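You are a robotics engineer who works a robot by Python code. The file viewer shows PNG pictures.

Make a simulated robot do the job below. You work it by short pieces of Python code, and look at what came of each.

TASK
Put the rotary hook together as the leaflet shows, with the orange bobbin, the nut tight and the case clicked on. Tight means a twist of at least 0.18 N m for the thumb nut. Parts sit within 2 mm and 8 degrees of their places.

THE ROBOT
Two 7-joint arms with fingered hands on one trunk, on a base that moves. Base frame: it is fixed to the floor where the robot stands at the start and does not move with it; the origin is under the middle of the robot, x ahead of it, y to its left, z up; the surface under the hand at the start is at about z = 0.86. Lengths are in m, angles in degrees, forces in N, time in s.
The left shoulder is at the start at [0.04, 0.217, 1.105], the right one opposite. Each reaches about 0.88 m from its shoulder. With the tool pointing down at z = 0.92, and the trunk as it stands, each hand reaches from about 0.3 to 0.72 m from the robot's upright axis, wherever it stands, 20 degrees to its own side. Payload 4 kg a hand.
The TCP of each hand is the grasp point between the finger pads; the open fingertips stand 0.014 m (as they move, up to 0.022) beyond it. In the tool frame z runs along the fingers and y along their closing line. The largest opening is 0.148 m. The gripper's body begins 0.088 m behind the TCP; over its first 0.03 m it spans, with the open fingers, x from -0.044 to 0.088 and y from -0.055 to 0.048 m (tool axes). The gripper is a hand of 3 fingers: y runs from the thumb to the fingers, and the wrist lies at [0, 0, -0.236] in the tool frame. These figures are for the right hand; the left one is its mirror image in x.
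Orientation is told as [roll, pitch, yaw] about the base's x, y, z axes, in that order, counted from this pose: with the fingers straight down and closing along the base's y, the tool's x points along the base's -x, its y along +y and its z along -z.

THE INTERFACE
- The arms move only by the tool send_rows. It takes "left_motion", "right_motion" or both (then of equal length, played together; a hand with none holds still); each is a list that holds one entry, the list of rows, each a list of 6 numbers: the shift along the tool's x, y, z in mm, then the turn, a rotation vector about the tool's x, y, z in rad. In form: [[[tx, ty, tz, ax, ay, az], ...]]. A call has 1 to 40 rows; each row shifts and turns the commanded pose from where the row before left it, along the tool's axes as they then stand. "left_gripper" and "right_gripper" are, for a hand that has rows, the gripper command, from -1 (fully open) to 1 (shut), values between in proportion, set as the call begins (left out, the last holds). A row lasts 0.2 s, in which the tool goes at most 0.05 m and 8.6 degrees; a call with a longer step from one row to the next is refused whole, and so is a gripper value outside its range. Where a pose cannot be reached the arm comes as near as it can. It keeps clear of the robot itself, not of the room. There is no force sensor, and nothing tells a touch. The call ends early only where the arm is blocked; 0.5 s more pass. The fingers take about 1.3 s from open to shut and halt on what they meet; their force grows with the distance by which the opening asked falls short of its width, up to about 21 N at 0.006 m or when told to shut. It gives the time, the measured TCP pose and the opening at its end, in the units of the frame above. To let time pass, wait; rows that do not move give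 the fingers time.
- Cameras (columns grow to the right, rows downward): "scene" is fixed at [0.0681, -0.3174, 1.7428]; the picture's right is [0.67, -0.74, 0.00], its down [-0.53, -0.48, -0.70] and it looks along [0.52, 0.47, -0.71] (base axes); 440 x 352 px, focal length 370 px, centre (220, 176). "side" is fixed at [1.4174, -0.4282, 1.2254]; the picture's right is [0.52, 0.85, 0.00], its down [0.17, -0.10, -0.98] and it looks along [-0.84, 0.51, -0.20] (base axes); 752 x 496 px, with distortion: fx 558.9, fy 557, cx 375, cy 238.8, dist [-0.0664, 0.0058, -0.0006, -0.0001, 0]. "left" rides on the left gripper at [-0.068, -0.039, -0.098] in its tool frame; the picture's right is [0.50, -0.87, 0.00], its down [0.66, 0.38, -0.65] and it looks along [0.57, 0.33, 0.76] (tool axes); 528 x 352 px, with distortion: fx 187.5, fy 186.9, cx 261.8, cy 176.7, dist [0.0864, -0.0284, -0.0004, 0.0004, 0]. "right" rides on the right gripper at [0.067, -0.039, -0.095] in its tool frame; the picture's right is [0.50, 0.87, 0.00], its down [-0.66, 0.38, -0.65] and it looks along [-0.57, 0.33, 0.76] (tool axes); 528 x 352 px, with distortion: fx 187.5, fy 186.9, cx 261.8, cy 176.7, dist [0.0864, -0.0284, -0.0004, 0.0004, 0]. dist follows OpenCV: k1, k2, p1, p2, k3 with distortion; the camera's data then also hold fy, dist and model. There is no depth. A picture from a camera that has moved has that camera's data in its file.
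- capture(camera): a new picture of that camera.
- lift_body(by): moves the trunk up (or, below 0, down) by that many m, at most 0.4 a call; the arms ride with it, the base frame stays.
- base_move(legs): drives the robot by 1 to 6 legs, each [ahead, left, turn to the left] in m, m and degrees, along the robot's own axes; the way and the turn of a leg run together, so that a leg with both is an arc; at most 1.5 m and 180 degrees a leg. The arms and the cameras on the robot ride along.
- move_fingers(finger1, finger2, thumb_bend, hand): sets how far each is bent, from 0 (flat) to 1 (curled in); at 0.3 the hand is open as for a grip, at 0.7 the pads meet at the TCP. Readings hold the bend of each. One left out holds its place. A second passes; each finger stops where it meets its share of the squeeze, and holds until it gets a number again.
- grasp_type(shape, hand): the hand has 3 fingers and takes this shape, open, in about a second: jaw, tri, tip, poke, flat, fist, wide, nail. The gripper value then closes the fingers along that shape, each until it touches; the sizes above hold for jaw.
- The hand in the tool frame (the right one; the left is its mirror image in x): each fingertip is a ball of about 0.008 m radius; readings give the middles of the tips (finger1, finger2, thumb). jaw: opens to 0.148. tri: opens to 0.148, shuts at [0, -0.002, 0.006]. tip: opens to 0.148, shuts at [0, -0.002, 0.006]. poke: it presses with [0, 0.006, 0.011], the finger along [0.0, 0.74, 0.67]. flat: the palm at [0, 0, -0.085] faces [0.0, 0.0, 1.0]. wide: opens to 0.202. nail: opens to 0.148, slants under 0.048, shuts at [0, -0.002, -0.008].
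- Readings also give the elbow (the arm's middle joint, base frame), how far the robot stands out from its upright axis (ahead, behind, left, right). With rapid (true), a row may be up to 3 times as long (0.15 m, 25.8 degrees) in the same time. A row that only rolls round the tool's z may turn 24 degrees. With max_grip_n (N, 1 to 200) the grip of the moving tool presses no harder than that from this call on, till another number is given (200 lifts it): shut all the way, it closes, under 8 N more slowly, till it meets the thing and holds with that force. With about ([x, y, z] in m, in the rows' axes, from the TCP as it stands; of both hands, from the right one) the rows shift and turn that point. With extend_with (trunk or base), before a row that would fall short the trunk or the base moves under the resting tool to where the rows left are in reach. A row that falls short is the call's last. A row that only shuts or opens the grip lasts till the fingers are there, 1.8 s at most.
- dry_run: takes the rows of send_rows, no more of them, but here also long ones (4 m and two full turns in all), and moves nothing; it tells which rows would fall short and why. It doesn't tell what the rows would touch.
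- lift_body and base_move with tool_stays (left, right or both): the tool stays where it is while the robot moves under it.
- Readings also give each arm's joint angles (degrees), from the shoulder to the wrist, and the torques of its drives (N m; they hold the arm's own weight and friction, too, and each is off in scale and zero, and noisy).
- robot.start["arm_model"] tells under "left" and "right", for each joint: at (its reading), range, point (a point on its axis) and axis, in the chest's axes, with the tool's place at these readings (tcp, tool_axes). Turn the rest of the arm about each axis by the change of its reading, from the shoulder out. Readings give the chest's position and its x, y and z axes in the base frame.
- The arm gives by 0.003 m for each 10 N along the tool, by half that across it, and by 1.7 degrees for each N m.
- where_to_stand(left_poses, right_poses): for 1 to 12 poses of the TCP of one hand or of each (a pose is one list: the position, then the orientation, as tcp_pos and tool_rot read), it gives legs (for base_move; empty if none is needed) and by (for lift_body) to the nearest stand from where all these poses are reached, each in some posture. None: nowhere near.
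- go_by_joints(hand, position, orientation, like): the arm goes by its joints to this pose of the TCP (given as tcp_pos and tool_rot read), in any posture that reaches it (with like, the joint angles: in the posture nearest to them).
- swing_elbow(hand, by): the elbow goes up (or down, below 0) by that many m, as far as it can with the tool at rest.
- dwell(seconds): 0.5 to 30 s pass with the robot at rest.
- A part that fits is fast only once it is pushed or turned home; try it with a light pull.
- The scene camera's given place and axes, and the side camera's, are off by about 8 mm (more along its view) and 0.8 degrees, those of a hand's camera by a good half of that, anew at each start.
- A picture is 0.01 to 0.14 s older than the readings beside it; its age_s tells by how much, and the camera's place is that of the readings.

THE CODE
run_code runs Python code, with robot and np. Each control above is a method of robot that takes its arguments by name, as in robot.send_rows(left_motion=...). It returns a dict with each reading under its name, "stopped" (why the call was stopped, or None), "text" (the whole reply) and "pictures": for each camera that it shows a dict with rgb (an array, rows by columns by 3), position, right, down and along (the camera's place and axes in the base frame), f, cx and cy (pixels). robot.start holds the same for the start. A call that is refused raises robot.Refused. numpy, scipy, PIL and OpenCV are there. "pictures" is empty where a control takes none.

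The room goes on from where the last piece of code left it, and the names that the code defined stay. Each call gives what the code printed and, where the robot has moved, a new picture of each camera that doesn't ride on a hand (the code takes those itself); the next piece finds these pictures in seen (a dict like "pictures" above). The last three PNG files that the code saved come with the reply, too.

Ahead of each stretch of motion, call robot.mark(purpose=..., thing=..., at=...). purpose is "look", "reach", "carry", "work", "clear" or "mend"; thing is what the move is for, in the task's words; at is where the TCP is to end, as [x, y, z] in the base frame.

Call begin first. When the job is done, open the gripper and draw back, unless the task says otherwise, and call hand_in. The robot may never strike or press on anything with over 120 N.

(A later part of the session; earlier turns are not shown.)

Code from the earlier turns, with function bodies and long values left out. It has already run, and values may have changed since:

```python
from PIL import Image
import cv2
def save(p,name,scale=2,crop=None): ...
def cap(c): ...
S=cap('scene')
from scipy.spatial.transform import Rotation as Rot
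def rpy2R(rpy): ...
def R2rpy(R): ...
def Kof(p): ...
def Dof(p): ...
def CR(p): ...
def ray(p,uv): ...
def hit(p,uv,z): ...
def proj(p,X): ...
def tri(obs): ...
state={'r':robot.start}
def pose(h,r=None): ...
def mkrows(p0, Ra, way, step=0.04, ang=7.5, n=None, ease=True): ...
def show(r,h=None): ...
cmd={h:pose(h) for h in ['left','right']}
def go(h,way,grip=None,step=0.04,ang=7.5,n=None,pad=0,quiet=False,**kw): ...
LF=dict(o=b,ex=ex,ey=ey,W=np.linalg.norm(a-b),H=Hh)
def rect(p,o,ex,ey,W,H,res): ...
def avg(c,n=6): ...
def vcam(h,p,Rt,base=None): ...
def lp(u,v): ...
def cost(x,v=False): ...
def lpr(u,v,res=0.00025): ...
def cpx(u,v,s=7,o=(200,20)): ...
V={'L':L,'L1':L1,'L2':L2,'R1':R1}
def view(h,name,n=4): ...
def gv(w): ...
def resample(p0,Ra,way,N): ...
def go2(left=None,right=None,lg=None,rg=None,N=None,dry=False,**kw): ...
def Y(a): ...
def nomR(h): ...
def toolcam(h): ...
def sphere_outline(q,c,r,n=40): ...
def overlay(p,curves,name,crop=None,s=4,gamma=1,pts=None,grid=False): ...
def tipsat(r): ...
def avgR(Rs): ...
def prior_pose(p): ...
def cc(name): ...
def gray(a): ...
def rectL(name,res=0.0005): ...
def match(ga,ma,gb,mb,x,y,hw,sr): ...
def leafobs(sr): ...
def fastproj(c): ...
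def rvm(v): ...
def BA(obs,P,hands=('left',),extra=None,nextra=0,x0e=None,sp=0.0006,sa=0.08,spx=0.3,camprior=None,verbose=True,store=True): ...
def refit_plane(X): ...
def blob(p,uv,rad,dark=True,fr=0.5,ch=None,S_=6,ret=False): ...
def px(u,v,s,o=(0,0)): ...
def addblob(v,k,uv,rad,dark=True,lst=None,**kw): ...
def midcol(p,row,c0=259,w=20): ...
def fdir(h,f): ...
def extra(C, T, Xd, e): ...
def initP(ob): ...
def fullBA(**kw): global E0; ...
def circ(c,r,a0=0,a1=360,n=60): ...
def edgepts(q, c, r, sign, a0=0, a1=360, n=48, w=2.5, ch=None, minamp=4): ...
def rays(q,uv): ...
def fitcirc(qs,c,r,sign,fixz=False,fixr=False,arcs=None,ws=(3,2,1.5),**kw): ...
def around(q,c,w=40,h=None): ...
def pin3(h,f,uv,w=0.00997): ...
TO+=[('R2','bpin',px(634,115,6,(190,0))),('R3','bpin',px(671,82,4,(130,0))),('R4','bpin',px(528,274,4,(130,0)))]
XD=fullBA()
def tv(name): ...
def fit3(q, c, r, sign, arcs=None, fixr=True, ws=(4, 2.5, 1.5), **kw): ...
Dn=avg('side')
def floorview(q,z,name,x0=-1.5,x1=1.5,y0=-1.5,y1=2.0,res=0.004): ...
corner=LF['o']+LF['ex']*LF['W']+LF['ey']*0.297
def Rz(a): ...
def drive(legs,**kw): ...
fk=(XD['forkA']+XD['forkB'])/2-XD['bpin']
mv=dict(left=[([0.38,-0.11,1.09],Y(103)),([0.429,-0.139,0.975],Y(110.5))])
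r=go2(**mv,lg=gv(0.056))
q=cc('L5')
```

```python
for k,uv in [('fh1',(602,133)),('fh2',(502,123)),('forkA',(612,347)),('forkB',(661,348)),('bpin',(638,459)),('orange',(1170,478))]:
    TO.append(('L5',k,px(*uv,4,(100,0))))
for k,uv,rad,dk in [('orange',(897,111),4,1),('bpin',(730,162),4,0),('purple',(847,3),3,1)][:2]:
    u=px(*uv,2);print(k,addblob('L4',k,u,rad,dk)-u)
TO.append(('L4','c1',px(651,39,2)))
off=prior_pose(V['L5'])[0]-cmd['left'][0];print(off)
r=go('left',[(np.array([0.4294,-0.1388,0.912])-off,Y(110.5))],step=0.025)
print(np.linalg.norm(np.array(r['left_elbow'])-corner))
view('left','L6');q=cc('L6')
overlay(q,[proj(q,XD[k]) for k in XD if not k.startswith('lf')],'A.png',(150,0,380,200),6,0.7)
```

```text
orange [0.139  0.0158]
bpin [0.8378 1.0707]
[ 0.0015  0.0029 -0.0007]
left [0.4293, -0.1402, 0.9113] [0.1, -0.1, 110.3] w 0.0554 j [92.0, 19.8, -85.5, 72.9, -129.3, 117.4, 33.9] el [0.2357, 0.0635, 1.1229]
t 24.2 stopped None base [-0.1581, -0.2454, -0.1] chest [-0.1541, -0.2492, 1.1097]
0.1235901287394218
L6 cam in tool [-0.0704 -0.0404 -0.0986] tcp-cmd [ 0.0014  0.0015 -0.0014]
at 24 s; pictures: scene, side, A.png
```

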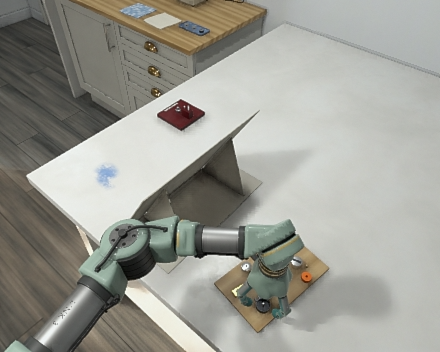

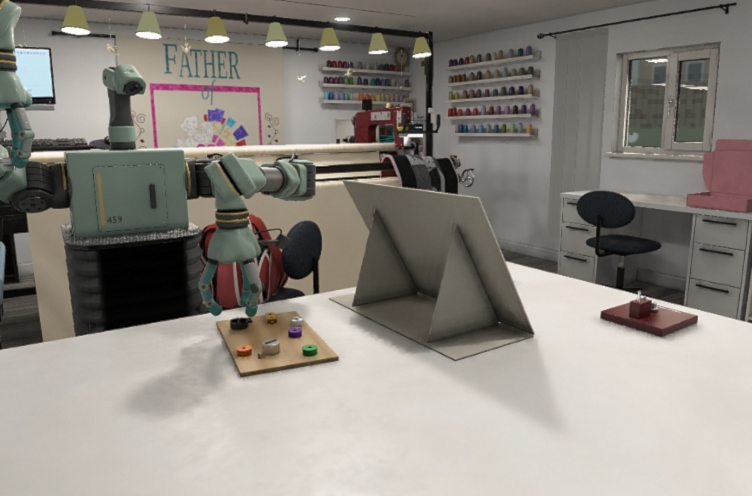

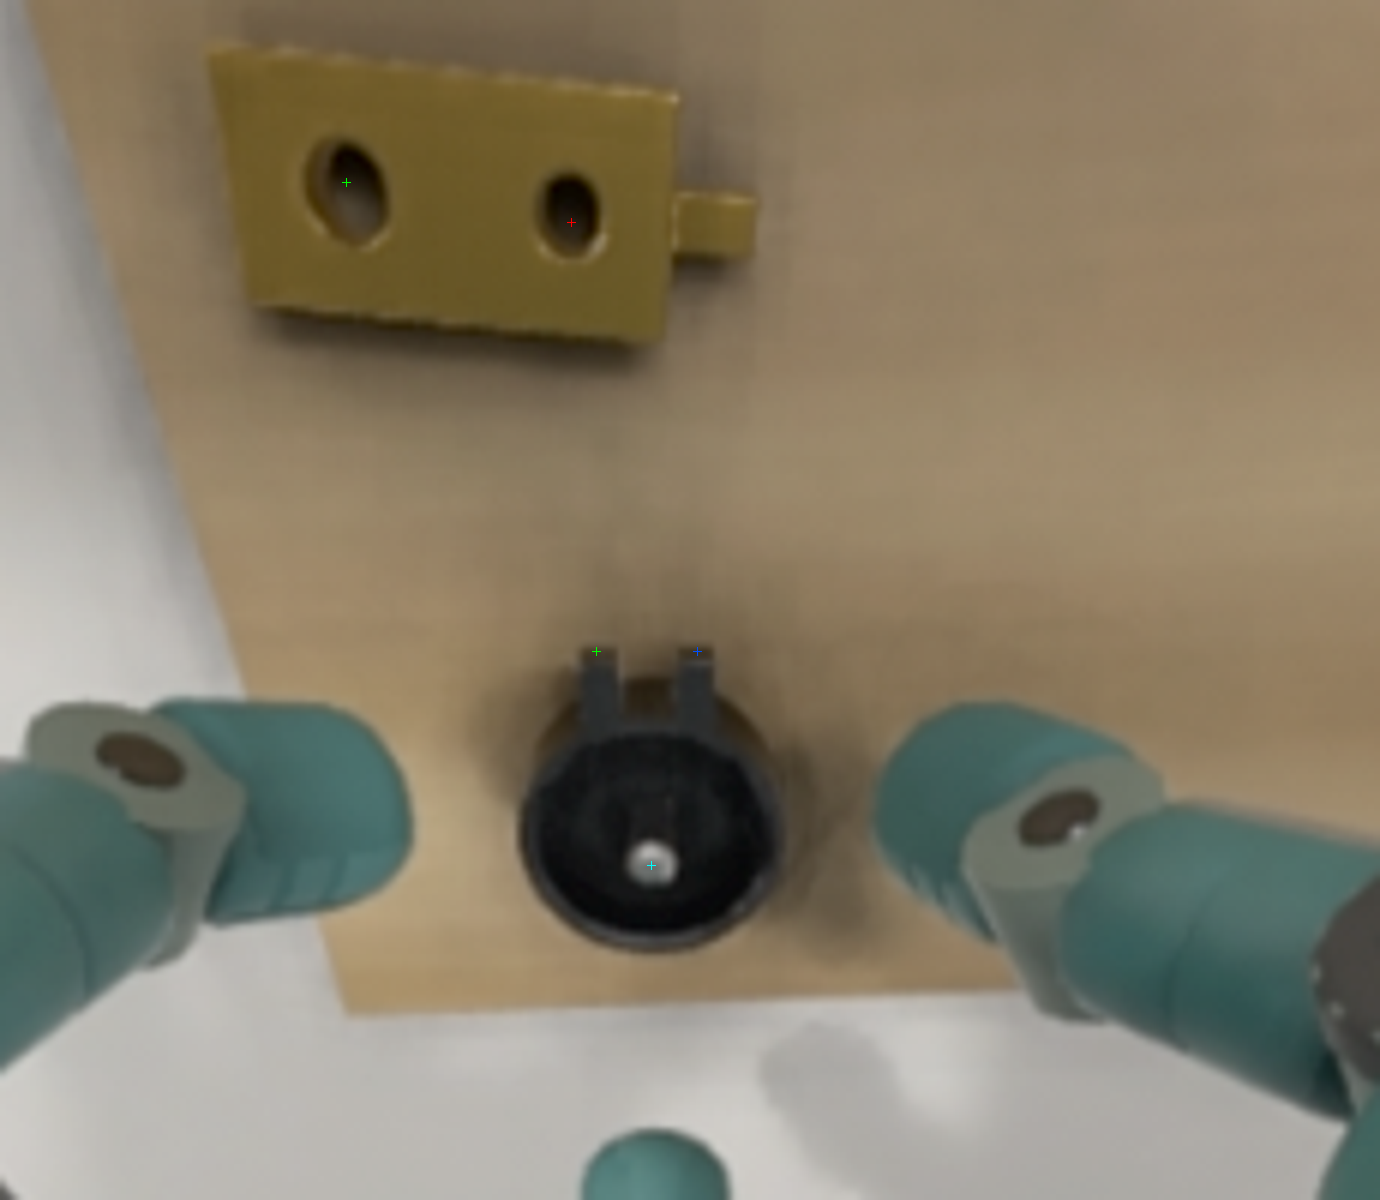

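```python
for k,uv in [('fh1',(569,216)),('fh2',(347,193)),('forkA',(599,663)),('forkB',(696,662)),('bpin',(652,863))]:
    TO.append(('L6',k,px(*uv,6,(150,0))))
for k,a6,a5,r3,r2 in [('fA',(207,46),(445,57),(1122,218),(1150,270)),('fB',(681,92),(651,76),(897,402),(904,494)),('fC',(664,341),(642,193),(850,340),(840,413)),('fD',(249,303),(455,177),(1083,133),(1097,171)),('fN',(756,224),(688,137),(831,396),(820,491))]:
    TO+=[('L6',k,px(*a6,6,(150,0))),('L5',k,px(*a5,4,(100,0))),('R3',k,px(*r3,4,(130,0))),('R2',k,px(*r2,6,(190,0)))]
TO+=[('L6','c4',px(345,1017,6,(150,0))),('L4','c4',px(676,212,2)),('R7','c4',px(609,134,2)),('R7','c1',px(683,243,2))]
XD=fullBA()
qs=[cc('L6')]
for z in (.878,.880,.882):
    xb,rms,E=fitcirc(qs,np.array([0.429,-0.139,z]),0.017,-1,fixz=True,ch=[1,0,0],arcs=[(160,360)]);print('basket',xb,rms)
print([np.linalg.norm(XD[a_]-XD[b_]).round(4) for a_,b_ in [('fA','fB'),('fB','fC'),('fC','fD'),('fD','fA'),('fh1','fh2'),('fh1','fN')]])
print(V['L6']['fit'][0])
```

```text
left cam [ 5.24 -0.45  1.1   0.22  0.1   0.37] sd [0.4  0.34 0.91 0.1  0.08 0.09]
right cam [  4.23  -0.33 -14.46  -0.54  -0.    -0.43] sd [0.48 0.43 0.95 0.15 0.14 0.1 ]
L 12 rms 0.04 max 0.10 dpos [-0.  -0.2 -0.1] drot [-0.03 -0.01 -0.01] fit-cmd [ 0.1  1.  -0.4]
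L1 24 rms 0.05 max 0.13 dpos [ 0.2 -0.   0.3] drot [-0.01  0.03  0.03] fit-cmd [0.  0.9 0. ]
L2 18 rms 0.06 max 0.16 dpos [-0.   0.4  0.1] drot [ 0.01 -0.02 -0.02] fit-cmd [-1.2  0.4  0.5]
L3 29 rms 0.05 max 0.11 dpos [-0.1 -0.1 -0.3] drot [0.01 0.01 0.01] fit-cmd [-1.1  1.   0.7]
L4 4 rms 0.28 max 0.67 dpos [ 0.  -0.2  0.3] drot [-0.04 -0.01 -0.01] fit-cmd [0.8 0.4 0.8]
L5 11 rms 0.36 max 0.93 dpos [-0.3  0.6  0.7] drot [ 0.02  0.   -0.03] fit-cmd [ 1.2  3.4 -0.1]
L6 11 rms 0.24 max 0.65 dpos [ 0.3 -0.3 -0.2] drot [ 0.01 -0.01  0.04] fit-cmd [ 1.8  2.6 -1.4]
R1 7 rms 0.11 max 0.25 dpos [-0.4 -0.4 -0.4] drot [-0.05  0.02  0.04] fit-cmd [ 0.1 -0.4  0.2]
R2 14 rms 0.26 max 0.56 dpos [ 0.3 -0.3 -0.6] drot [-0.04 -0.07  0.02] fit-cmd [-0.2 -1.2 -0.1]
R3 13 rms 0.20 max 0.75 dpos [-0.   0.3  0.2] drot [-0.    0.01 -0.03] fit-cmd [-0.7 -2.4  0.5]
R4 10 rms 0.14 max 0.35 dpos [ 0.  -0.2 -0.2] drot [0.03 0.04 0.02] fit-cmd [-0.7 -1.7  0.8]
R7 2 rms 0.28 max 0.45 dpos [0.1 0.6 0.3] drot [ 0.07 -0.01 -0.04] fit-cmd [-0.7  0.8  1.1]
extra [ 76.16 -19.84  76.71 -19.95  10.66  65.36 -50.06  10.97] [0.9  1.9  0.88 2.   1.18 0.74 1.43 1.3 ]
extra res [ 0.2 -0.1 -0.5  0.1 -0.  -0.1  0.3  0.2 -0.6 -0.  -0.   0.2  0.   1.  -0.1  0.3  0.1  0.2 -0.4  0.1  0.8 -0. ]
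fh1 [ 0.4342 -0.0758  0.8767]
fh2 [ 0.4148 -0.071   0.8768]
purple [ 0.5285 -0.0676  0.8801]
green [ 0.6178 -0.0791  0.88  ]
c1 [ 0.3952 -0.0109  0.8679]
orange [ 0.5646 -0.1729  0.8789]
nut [ 0.4801 -0.0446  0.8842]
forkA [ 0.4281 -0.1144  0.8796]
forkB [ 0.4394 -0.1163  0.8798]
latch [ 0.5788 -0.1321  0.8879]
bpin [ 0.4299 -0.1387  0.8848]
fA [ 0.4061 -0.0599  0.8747]
fB [ 0.4452 -0.0694  0.876 ]
fC [ 0.4411 -0.0867  0.8767]
fD [ 0.4025 -0.0772  0.8766]
fN [ 0.4511 -0.0798  0.8724]
c4 [ 0.3753 -0.1666  0.8686]
basket [ 0.4295 -0.1397  0.878   0.0174] 0.10872203256105294
basket [ 0.4297 -0.1386  0.88    0.0171] 0.11555843203633381
basket [ 0.43   -0.1375  0.882   0.0168] 0.10768671435633426
[np.float64(0.0403), np.float64(0.0178), np.float64(0.0398), np.float64(0.0177), np.float64(0.02), np.float64(0.0179)]
[ 0.4297 -0.1391  0.9113]
at 24 s; pictures: none, as the robot has not moved
```

```python
off=np.array([0.0017,0.0027,-0.0010])
r=go('left',[(np.array([0.4315,-0.1381,0.8838])-off,Y(110.5))],step=0.012)
view('left','L7')
print(prior_pose(V['L7'])[0])
r=go('left',[cmd['left']],grip=1,max_grip_n=10)
print(r['left_fingertips'],r['left_bend'])
view('left','L8')
Image.fromarray(np.hstack([overlay(V[n],[],None,(180,90,340,240),5,0.7) for n in ('L7','L8')])).save('A.png')
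save(avg('side'),'D.png',8,(190,260,320,370))
```

```text
left [0.4309, -0.1401, 0.883] [0.1, -0.1, 110.3] w 0.0554 j [89.2, 19.8, -85.7, 72.6, -130.1, 114.7, 35.0] el [0.237, 0.0625, 1.1071]
t 25.2 stopped None base [-0.1582, -0.2454, -0.1] chest [-0.1541, -0.2491, 1.1097]
L7 cam in tool [-0.0701 -0.0417 -0.0989] tcp-cmd [ 0.0011  0.0007 -0.0018]
[ 0.4317 -0.1386  0.8834]
left [0.4307, -0.1403, 0.883] [0.1, -0.1, 110.3] w 0.0299 j [89.2, 19.8, -85.6, 72.6, -130.1, 114.7, 35.0] el [0.237, 0.0625, 1.1071]
t 27.0 stopped None base [-0.1582, -0.2454, -0.1] chest [-0.1542, -0.2492, 1.1097]
[[-0.0213, 0.0118, 0.0044], [0.0179, 0.0108, 0.0053], [-0.0001, -0.0208, 0.0047]] [0.61, 0.63, 0.62]
L8 cam in tool [-0.0701 -0.0417 -0.0989] tcp-cmd [ 0.0009  0.0005 -0.0018]
at 27 s; pictures: scene, side, A.png, D.png
```

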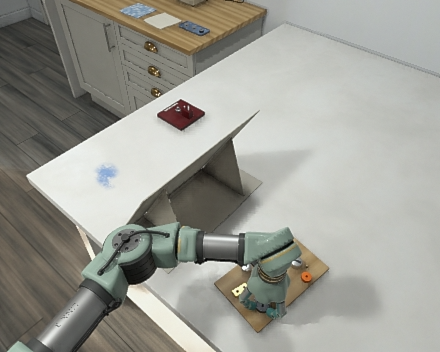

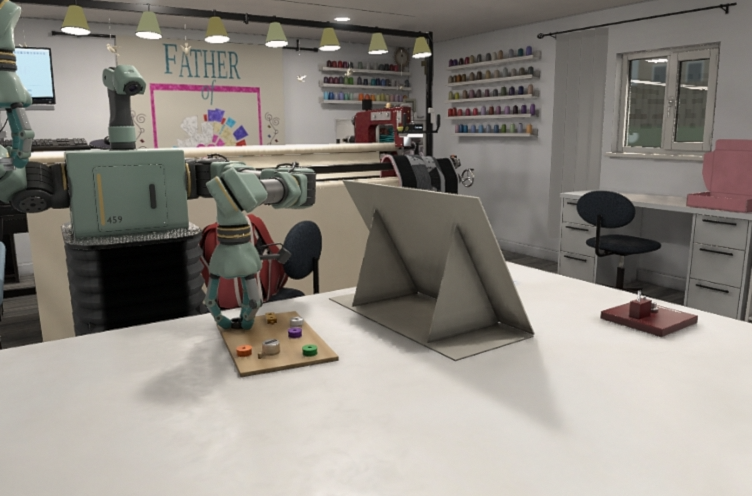

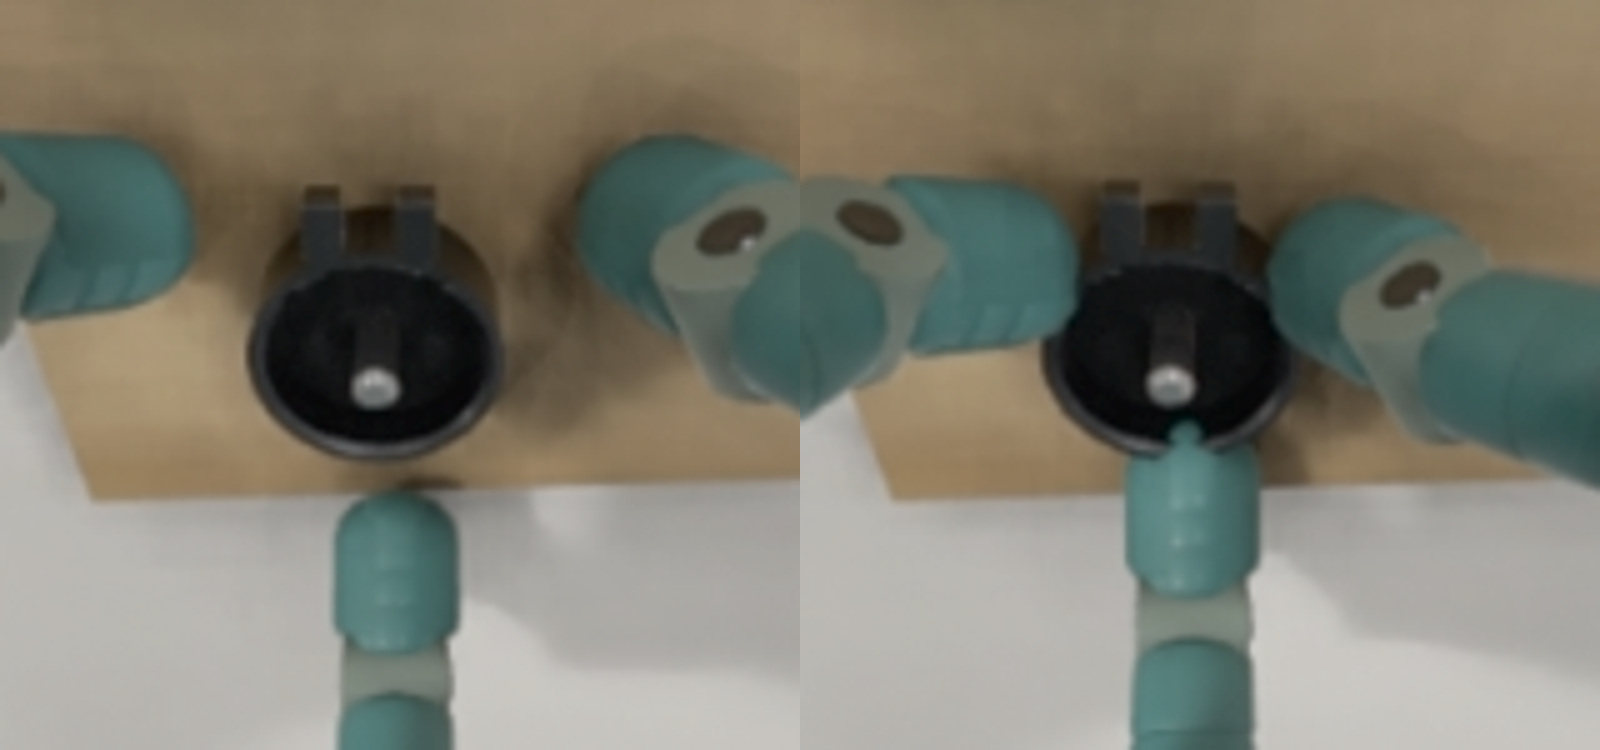

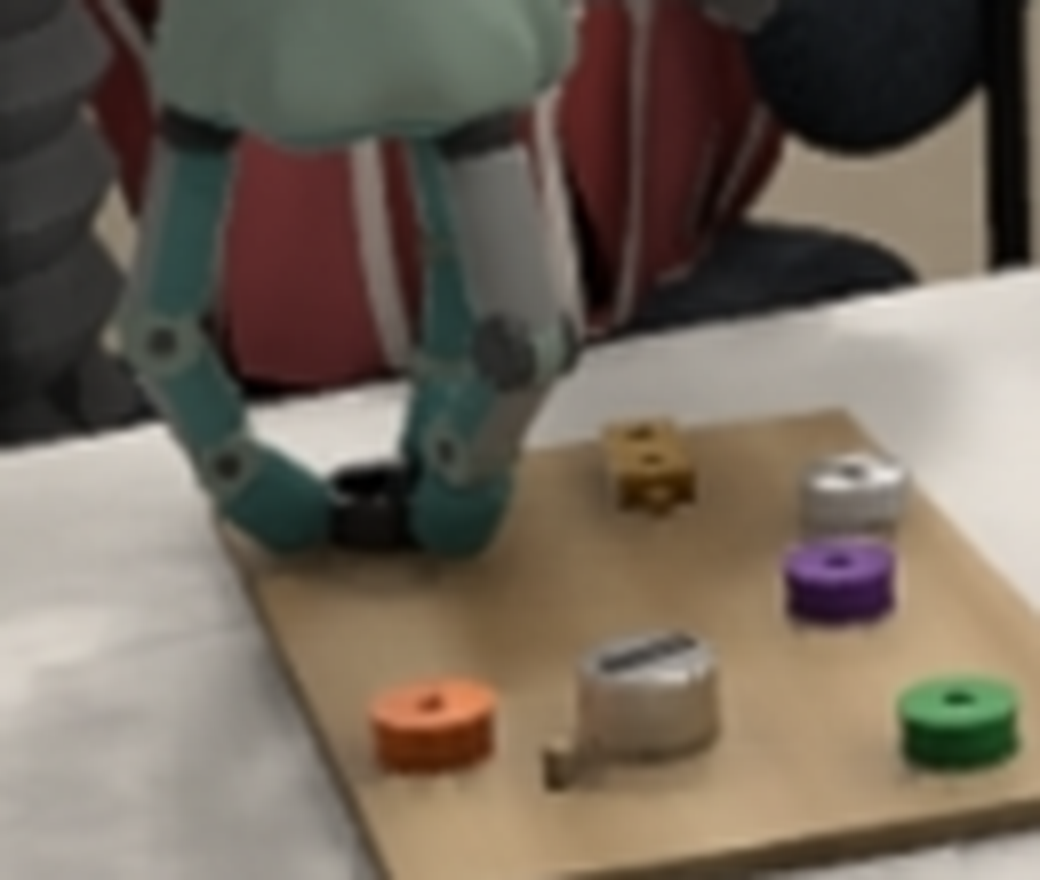

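```python
robot.mark(purpose='carry',thing='basket',at=[0.27,-0.01,1.19])
p=cmd['left'][0]
r=go('left',[(p+[0,0,0.012],Y(110.5)),(p+[0,0,0.06],Y(104)),([0.36,-0.10,1.09],Y(60)),([0.27,-0.01,1.19],Y(10))],step=0.035)
print(r['left_fingertips'])
view('left','L9')
Image.fromarray(np.hstack([overlay(V[n],[],None,(200,100,320,220),6,0.7) for n in ('L8','L9')])).save('A.png')
Sn=avg('scene');Dn=avg('side')
print('shaft',tri([(Sn,px(335,215,12,(150,90))),(Dn,px(513,225,8,(590,275)))]))
print('stud',tri([(Sn,px(460,190,12,(150,90))),(Dn,px(393,128,8,(590,275)))]))
print('corner',tri([(Sn,px(375,470,12,(150,90))),(Dn,px(90,290,8,(590,275)))]),hit(cc('L1'),(1255/3,63/3),0.862))
```

```text
left [0.2701, -0.0073, 1.1899] [0.0, -0.1, 10.2] w 0.0293 j [137.1, 40.4, -102.1, 90.5, -106.8, 138.5, -80.4] el [0.087, 0.1835, 1.3255]
t 31.4 stopped None base [-0.1582, -0.2454, -0.1] chest [-0.1537, -0.2494, 1.1094]
[[-0.0212, 0.0128, 0.0058], [0.0179, 0.0108, 0.0053], [-0.0005, -0.0212, 0.0057]]
L9 cam in tool [-0.0686 -0.0389 -0.0975] tcp-cmd [ 0.0001  0.0027 -0.0001]
shaft (array([0.8274, 0.5801, 0.9048]), [array([0.6, 4.1]), array([ 5.3, -6.2])])
stud (array([0.8293, 0.5224, 0.9396]), [array([0.6, 4.4]), array([ 5.6, -6.7])])
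corner (array([0.7659, 0.4996, 0.8835]), [array([0.7, 3.7]), array([ 4.8, -5.3])]) [0.7536 0.4882 0.862 ]
at 31 s; pictures: scene, side, A.png
```

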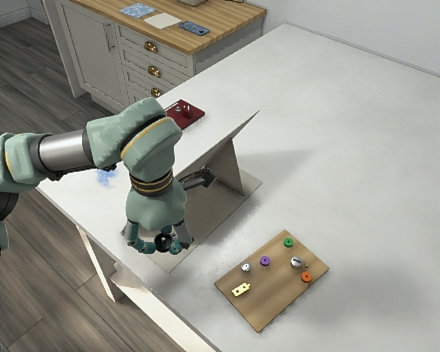

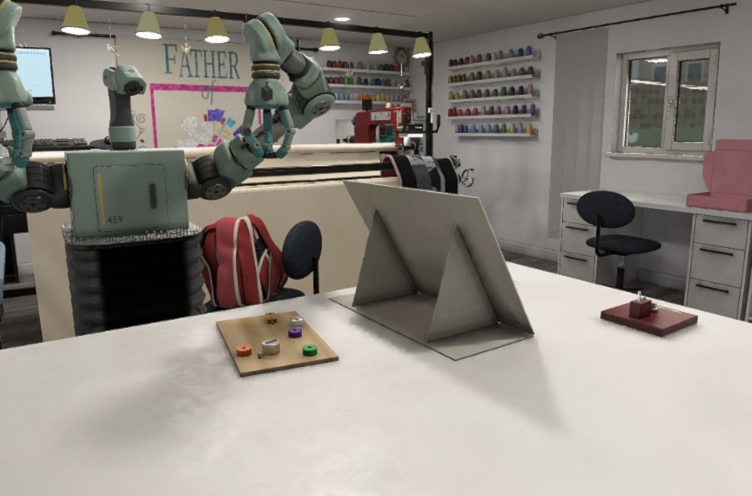

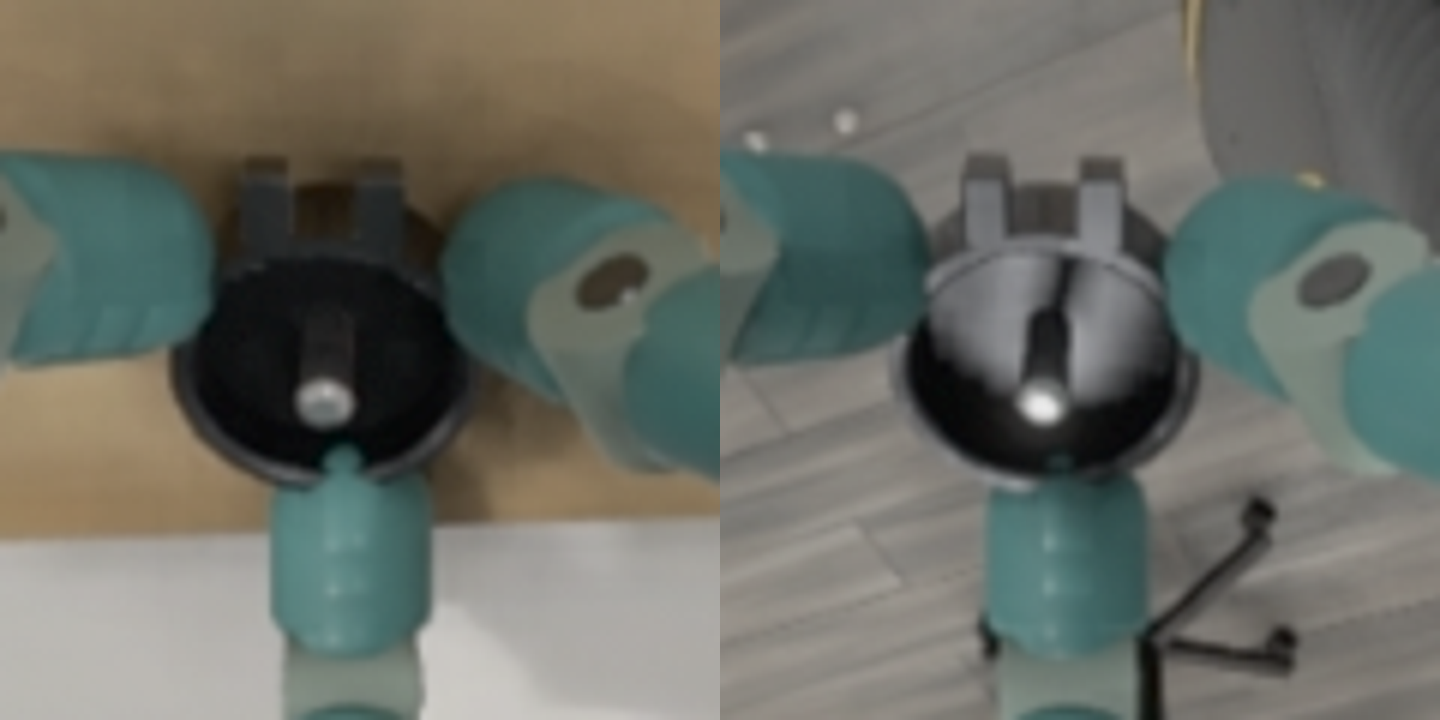

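```python
print('table corner',hit(cc('L'),px(338,381,2),0.862),hit(cc('L'),px(0,136,2),0.862))
robot.mark(purpose='carry',thing='hook and basket',at=[0.57,0.56,1.19])
r=drive([[0.058,0.935,0],[0,0.425,-68]])
view('left','L10');view('right','R8')
Image.fromarray(np.vstack([V['L10']['rgb'],V['R8']['rgb']])).resize((1056,1408)).save('A.png')
```

```text
table corner [0.259  0.6892 0.862 ] [0.6376 0.7018 0.862 ]
left [0.5121, 0.7089, 1.189] [-0.2, -0.2, -58.7] w 0.0301 j [137.1, 40.4, -102.1, 90.6, -106.8, 138.5, -80.4] el [0.6227, 0.9492, 1.323]
right [0.062, 0.5363, 1.1902] [0.0, 0.0, -59.1] w 0.0373 j [133.8, 40.6, -96.5, 90.5, -113.1, 144.4, 77.3] el [-0.177, 0.6304, 1.3103]
t 39.6 stopped None base [0.1314, 1.0241, -69.1] chest [0.1349, 1.0192, 1.1085]
L10 cam in tool [-0.0671 -0.0389 -0.099 ] tcp-cmd [0. 0. 0.]
R8 cam in tool [ 0.0675 -0.0377 -0.096 ] tcp-cmd [0. 0. 0.]
at 40 s; pictures: scene, side, A.png
```

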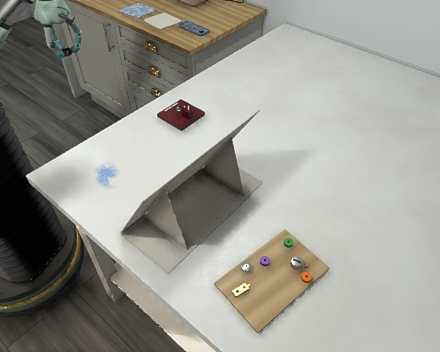

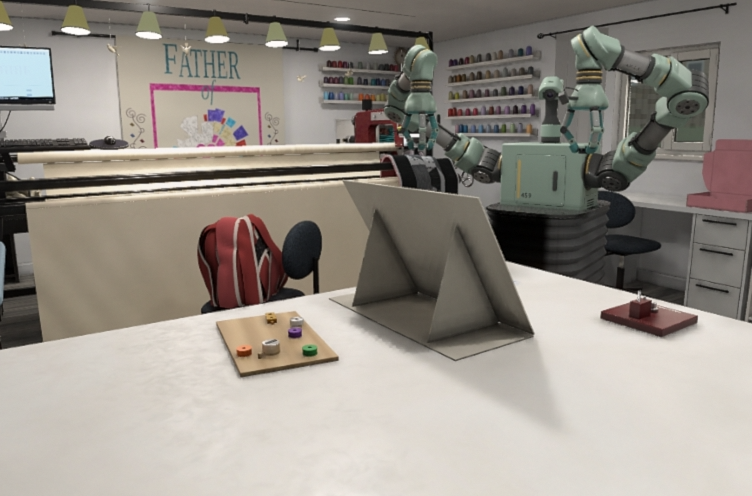

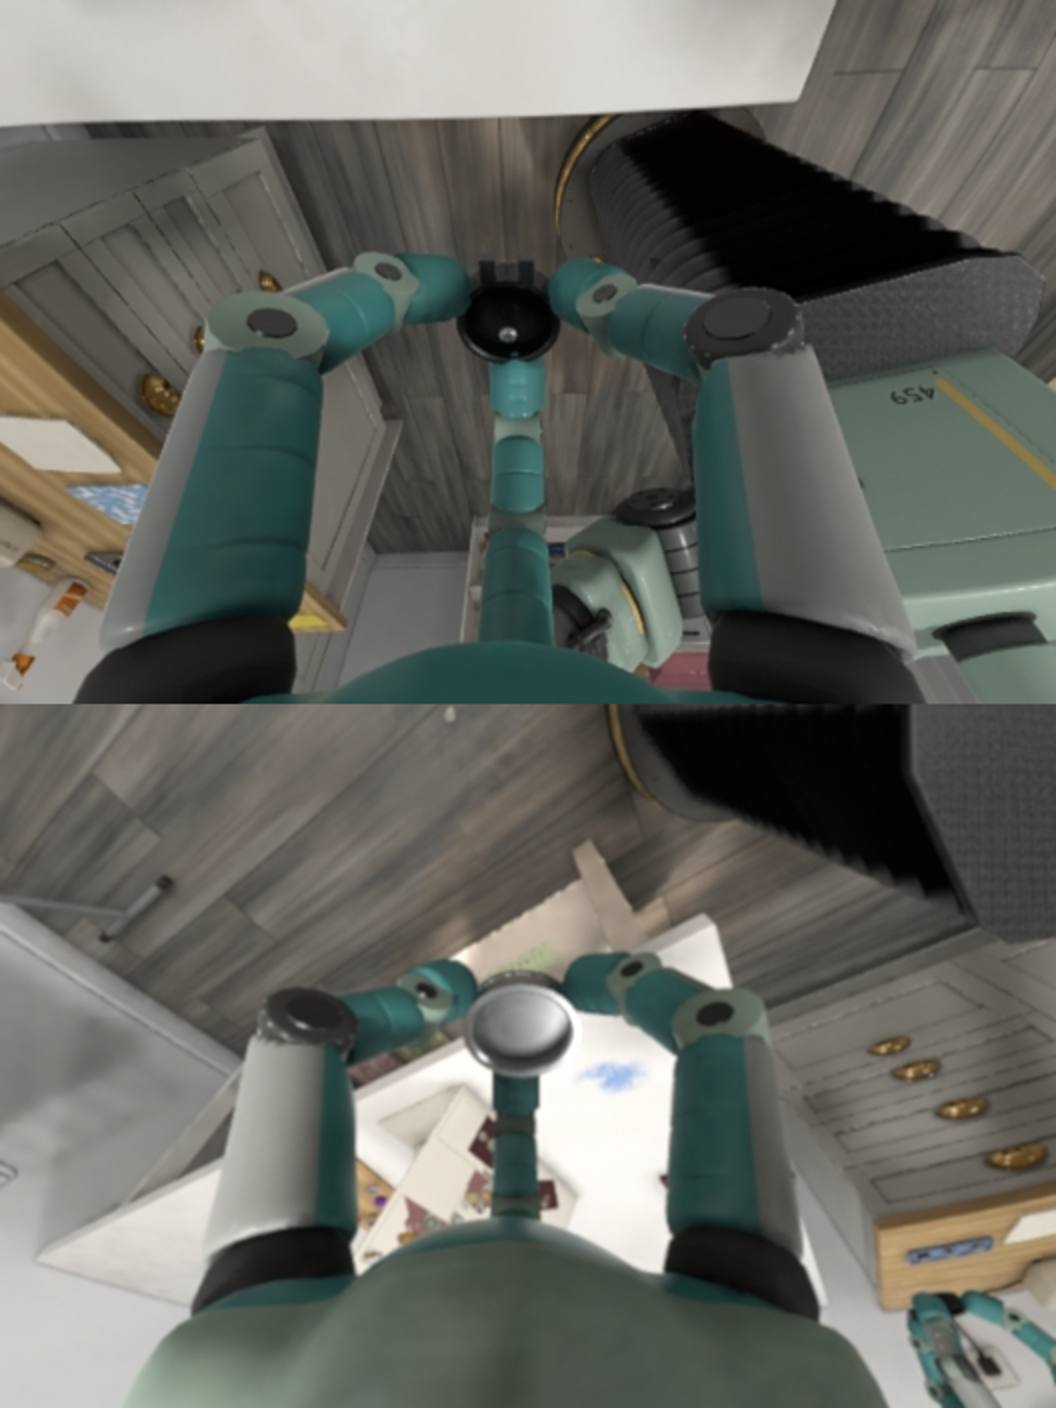

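```python
print('cab foot',hit(cc('L10'),px(266,128,2),0),hit(cc('L10'),px(402,421,2),0),'top',hit(cc('R8'),px(878,1222-704,2),0.88))
def leg_to(x,y,turn=0):
    bx,by,hd=state['r']['robot x, y, heading'];d=Rz(-hd)@np.array([x-bx,y-by,0]);return [float(d[0]),float(d[1]),float(turn)]
r=drive([leg_to(0.63,1.05)])
view('left','L11');view('right','R9')
Image.fromarray(np.vstack([V['L11']['rgb'],V['R9']['rgb']])).resize((1056,1408)).save('A.png')
```

```text
cab foot [1.2426 0.8884 0.    ] [1.1223 2.2111 0.    ] top [1.1285 0.8621 0.88  ]
left [1.0052, 0.7349, 1.1906] [0.1, -0.2, -59.0] w 0.0295 j [137.1, 40.4, -102.0, 90.7, -106.8, 138.5, -80.3] el [1.1197, 0.97, 1.3242]
right [0.5556, 0.5646, 1.1907] [0.0, -0.1, -59.4] w 0.0374 j [133.8, 40.7, -96.5, 90.6, -113.1, 144.4, 77.4] el [0.3171, 0.6606, 1.3124]
t 42.6 stopped None base [0.6292, 1.0514, -69.2] chest [0.63, 1.0457, 1.1098]
L11 cam in tool [-0.0682 -0.0379 -0.0978] tcp-cmd [0. 0. 0.]
R9 cam in tool [ 0.0653 -0.0392 -0.0971] tcp-cmd [0. 0. 0.]
at 43 s; pictures: scene, side, A.png
```

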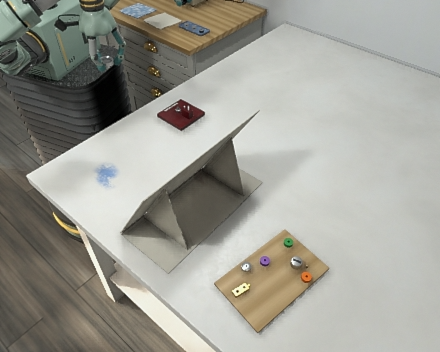

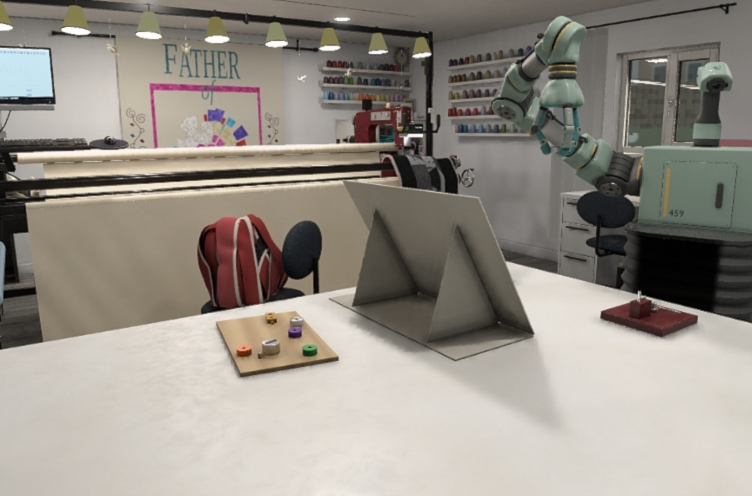

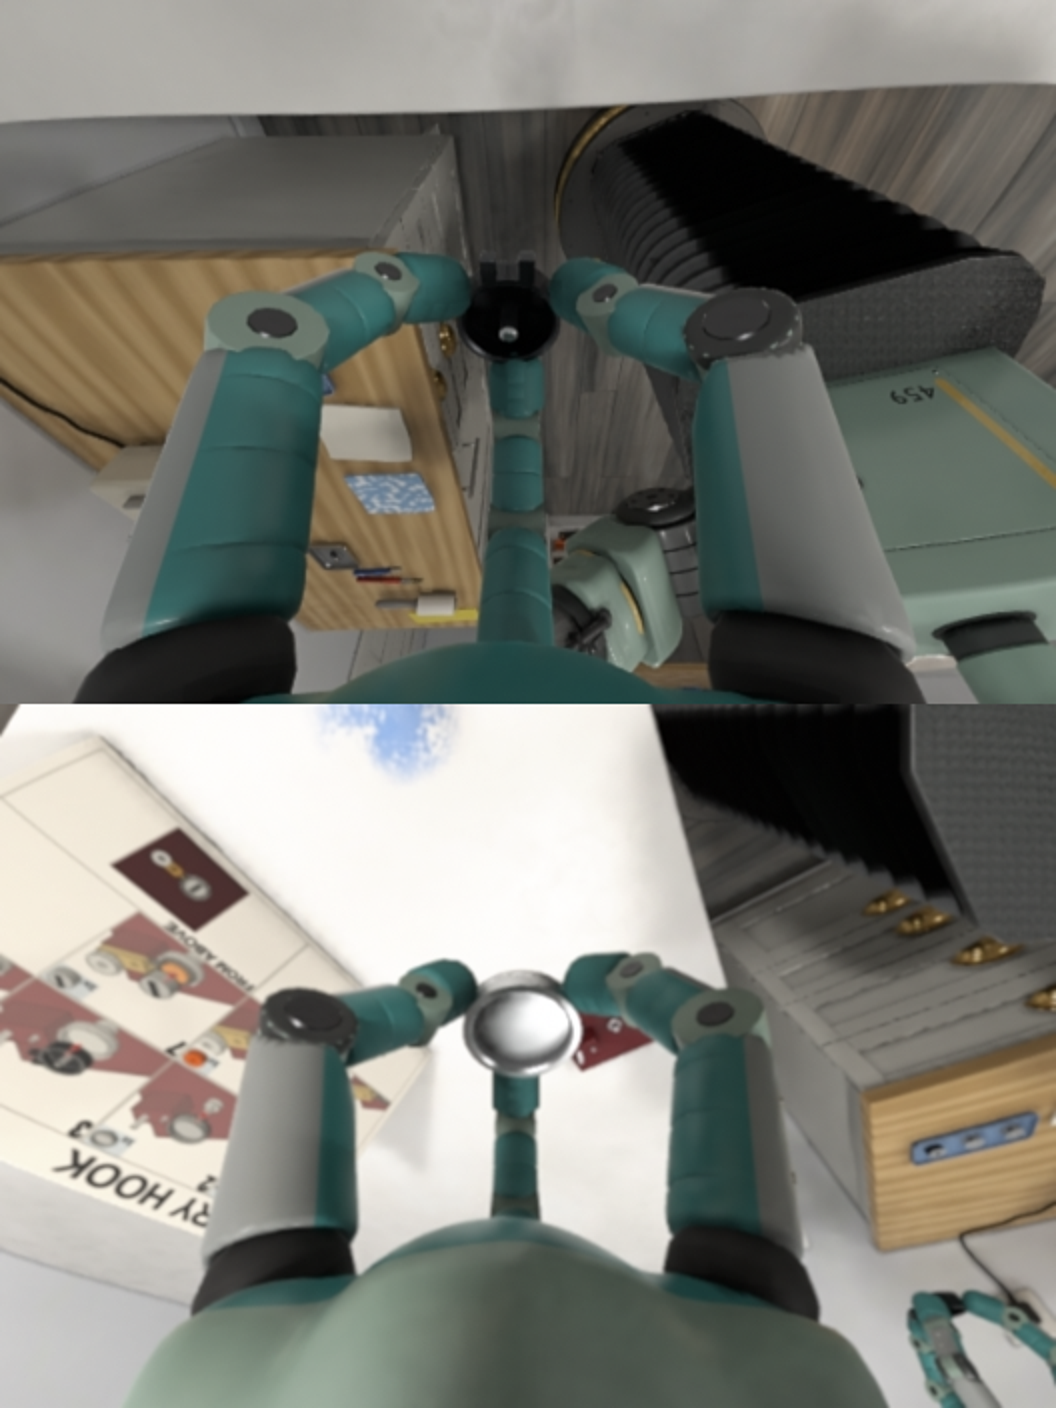

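```python
print(hit(cc('R9'),px(615,1024-704,2),0.90))
mv=dict(right=[([0.74,0.572,1.10],Y(-58)),([0.812,0.575,1.02],Y(-58))],left=[([1.0,0.61,1.02],Y(-58))])
go2(**mv,dry=True)
robot.mark(purpose='carry',thing='hook',at=[0.82,0.577,0.91])
r=go2(**mv,N=10)
view('left','L12');view('right','R10')
save(V['L12'],'L.png',3);save(V['R10'],'R.png',3)
```

```text
[0.8011 0.5708 0.9   ]
8 every row is in reach
left fingertips at the last pose, as now bent (base frame): [[1.024, 0.598, 1.014], [1.001, 0.631, 1.013], [0.984, 0.598, 1.014]]
right fingertips at the last pose, as now bent (base frame): [[0.812, 0.602, 1.014], [0.837, 0.561, 1.014], [0.793, 0.561, 1.014]]
left [1.0013, 0.6089, 1.0183] [-0.5, 0.2, -58.1] w 0.0301 j [111.6, 32.7, -98.6, 84.3, -110.9, 116.0, -66.5] el [1.1138, 0.8675, 1.2278]
right [0.8121, 0.573, 1.0198] [0.1, 0.0, -58.0] w 0.037 j [105.4, 10.0, -86.2, 80.2, -118.4, 122.2, 108.4] el [0.5376, 0.5945, 1.208]
t 45.9 stopped None base [0.6292, 1.0514, -69.2] chest [0.633, 1.0446, 1.1089]
L12 cam in tool [-0.0684 -0.0372 -0.0986] tcp-cmd [ 0.0013 -0.0011 -0.0017]
R10 cam in tool [ 0.0671 -0.038  -0.0947] tcp-cmd [ 0.0001 -0.002  -0.0002]
at 46 s; pictures: scene, side, L.png, R.png
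```

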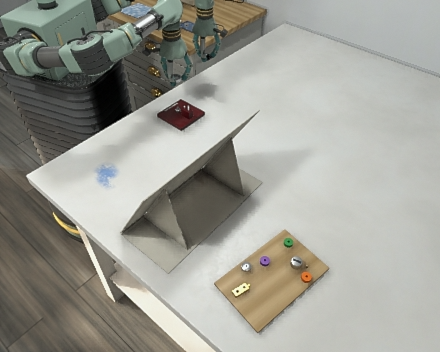

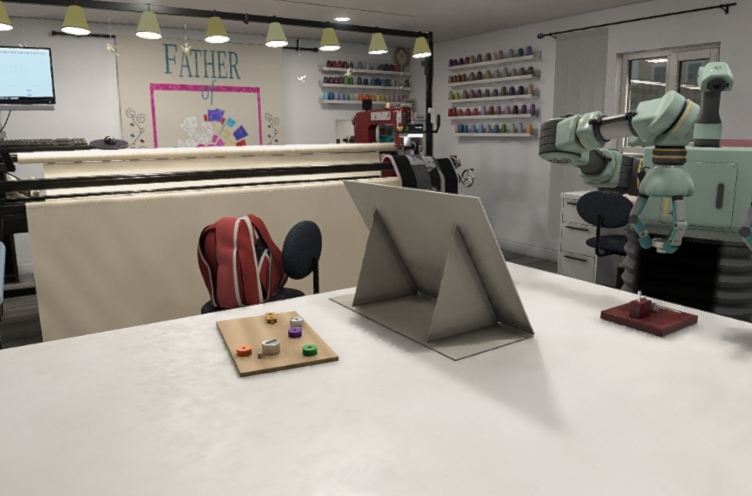

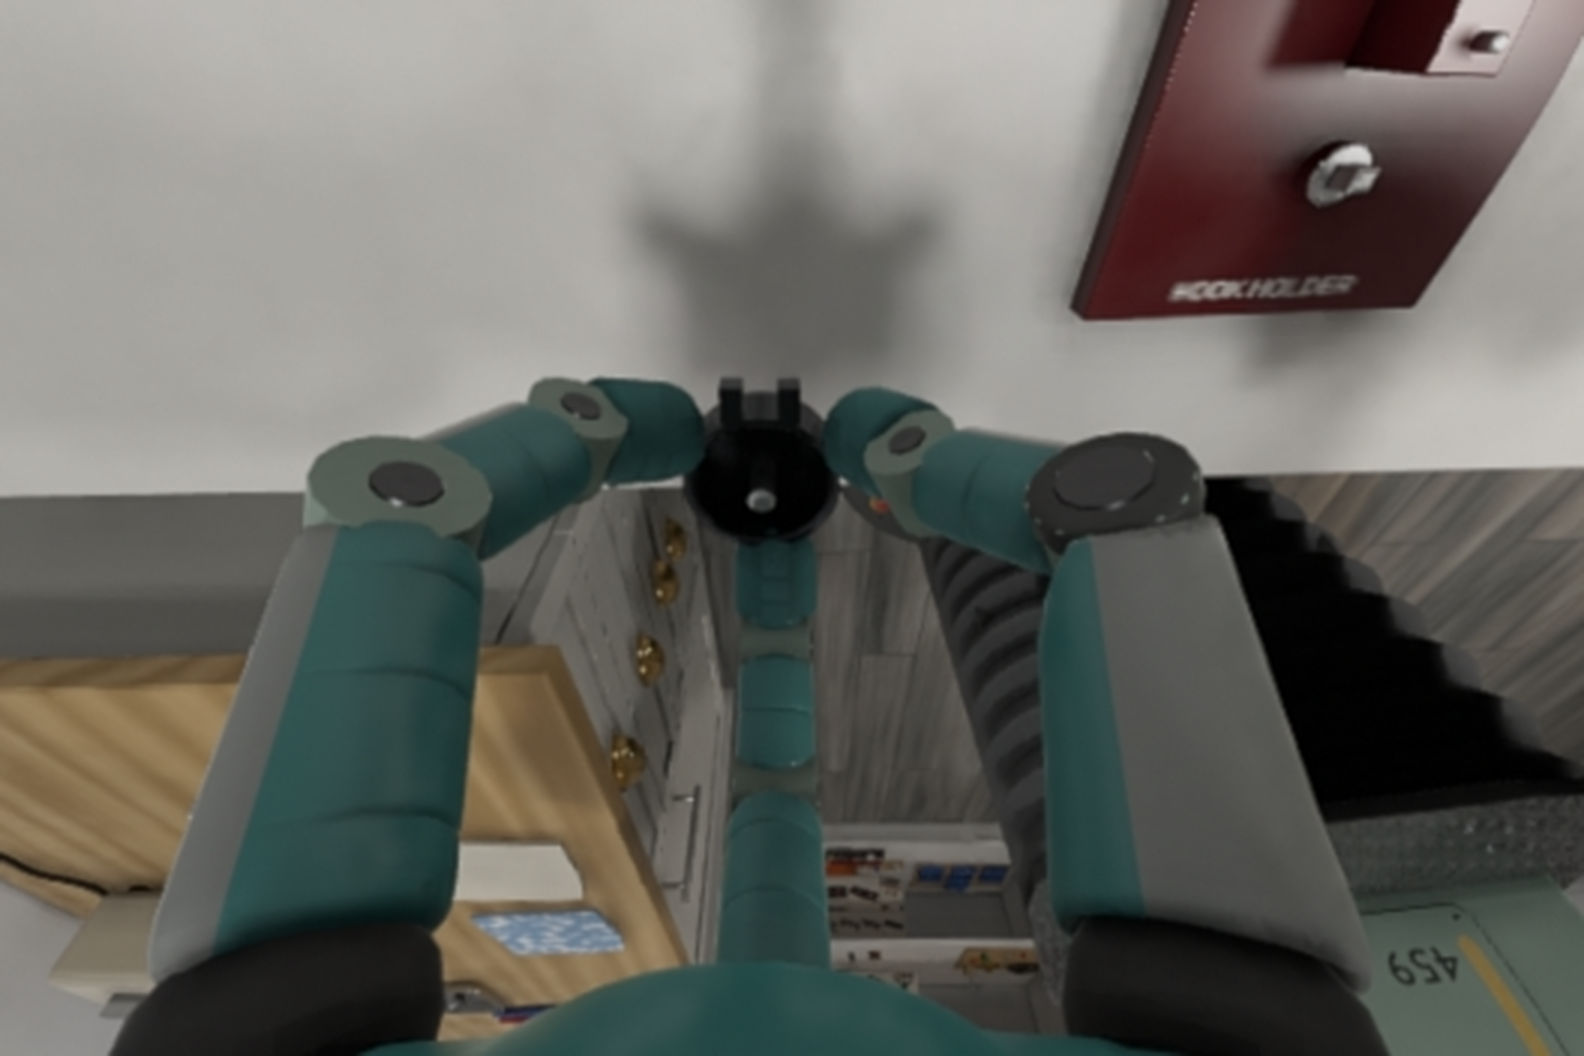

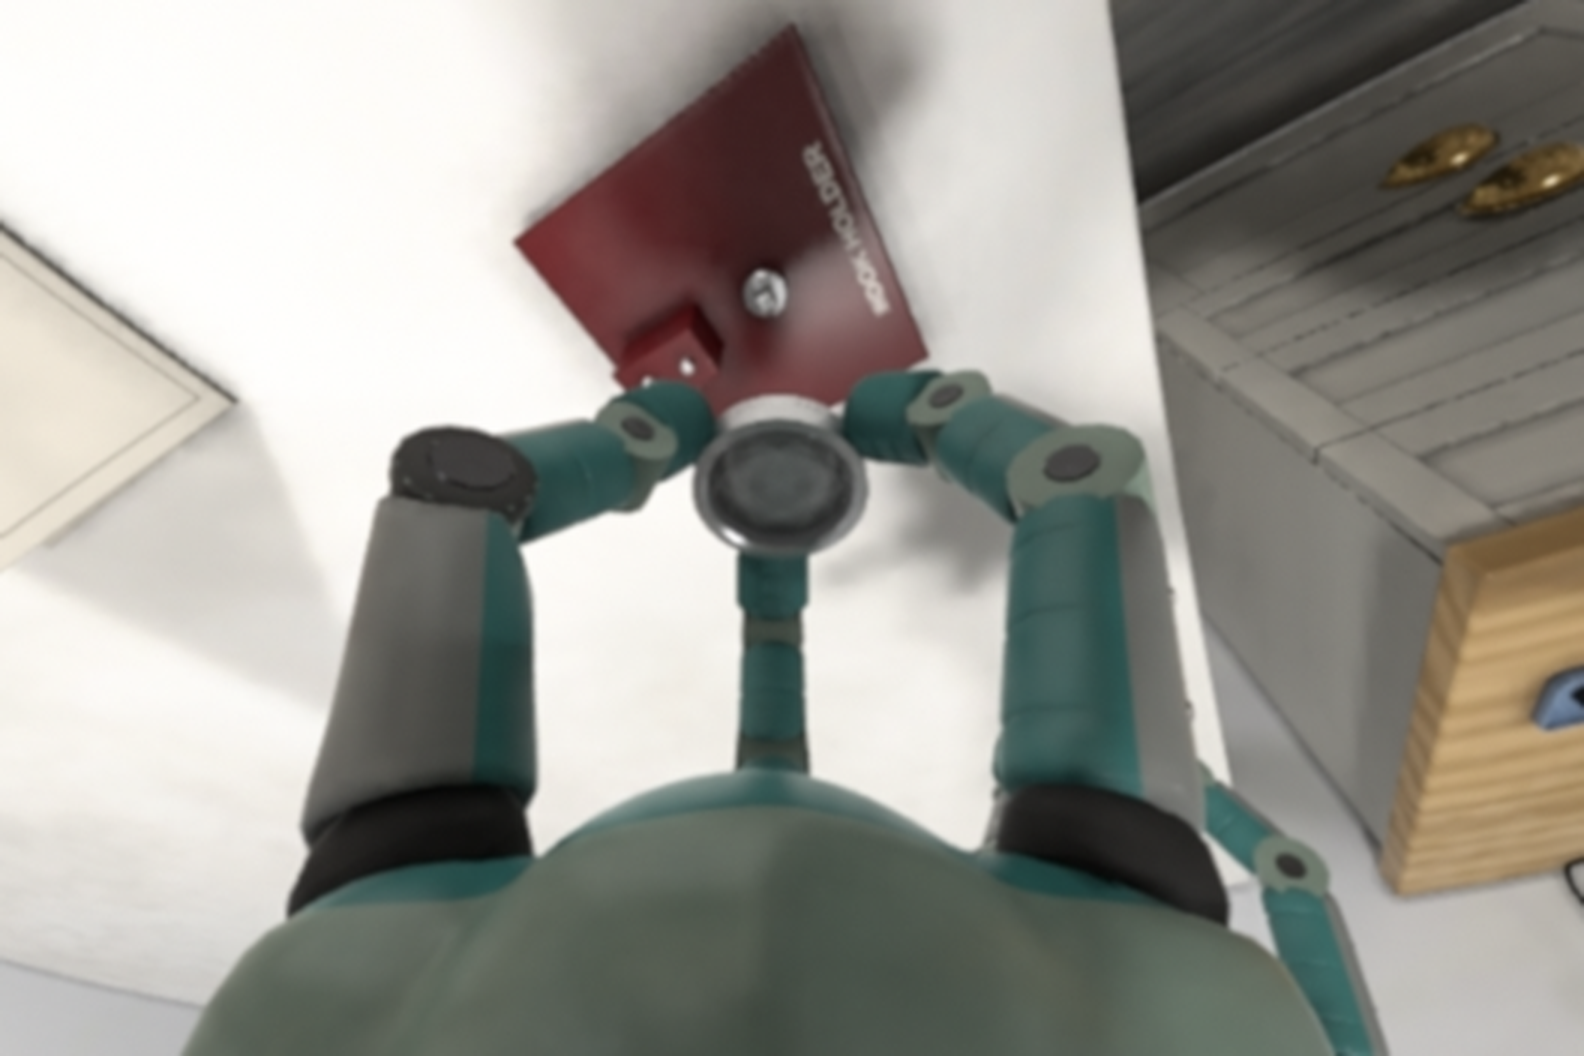

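```python
overlay(V['L12'],[],'L.png',(400,0,528,110),10,0.8);overlay(V['R10'],[],'R.png',(190,60,320,145),10,0.8)
save(avg('side'),'D.png',8,(590,220,720,345))
```

```text
at 46 s; pictures: L.png, R.png, D.png
```

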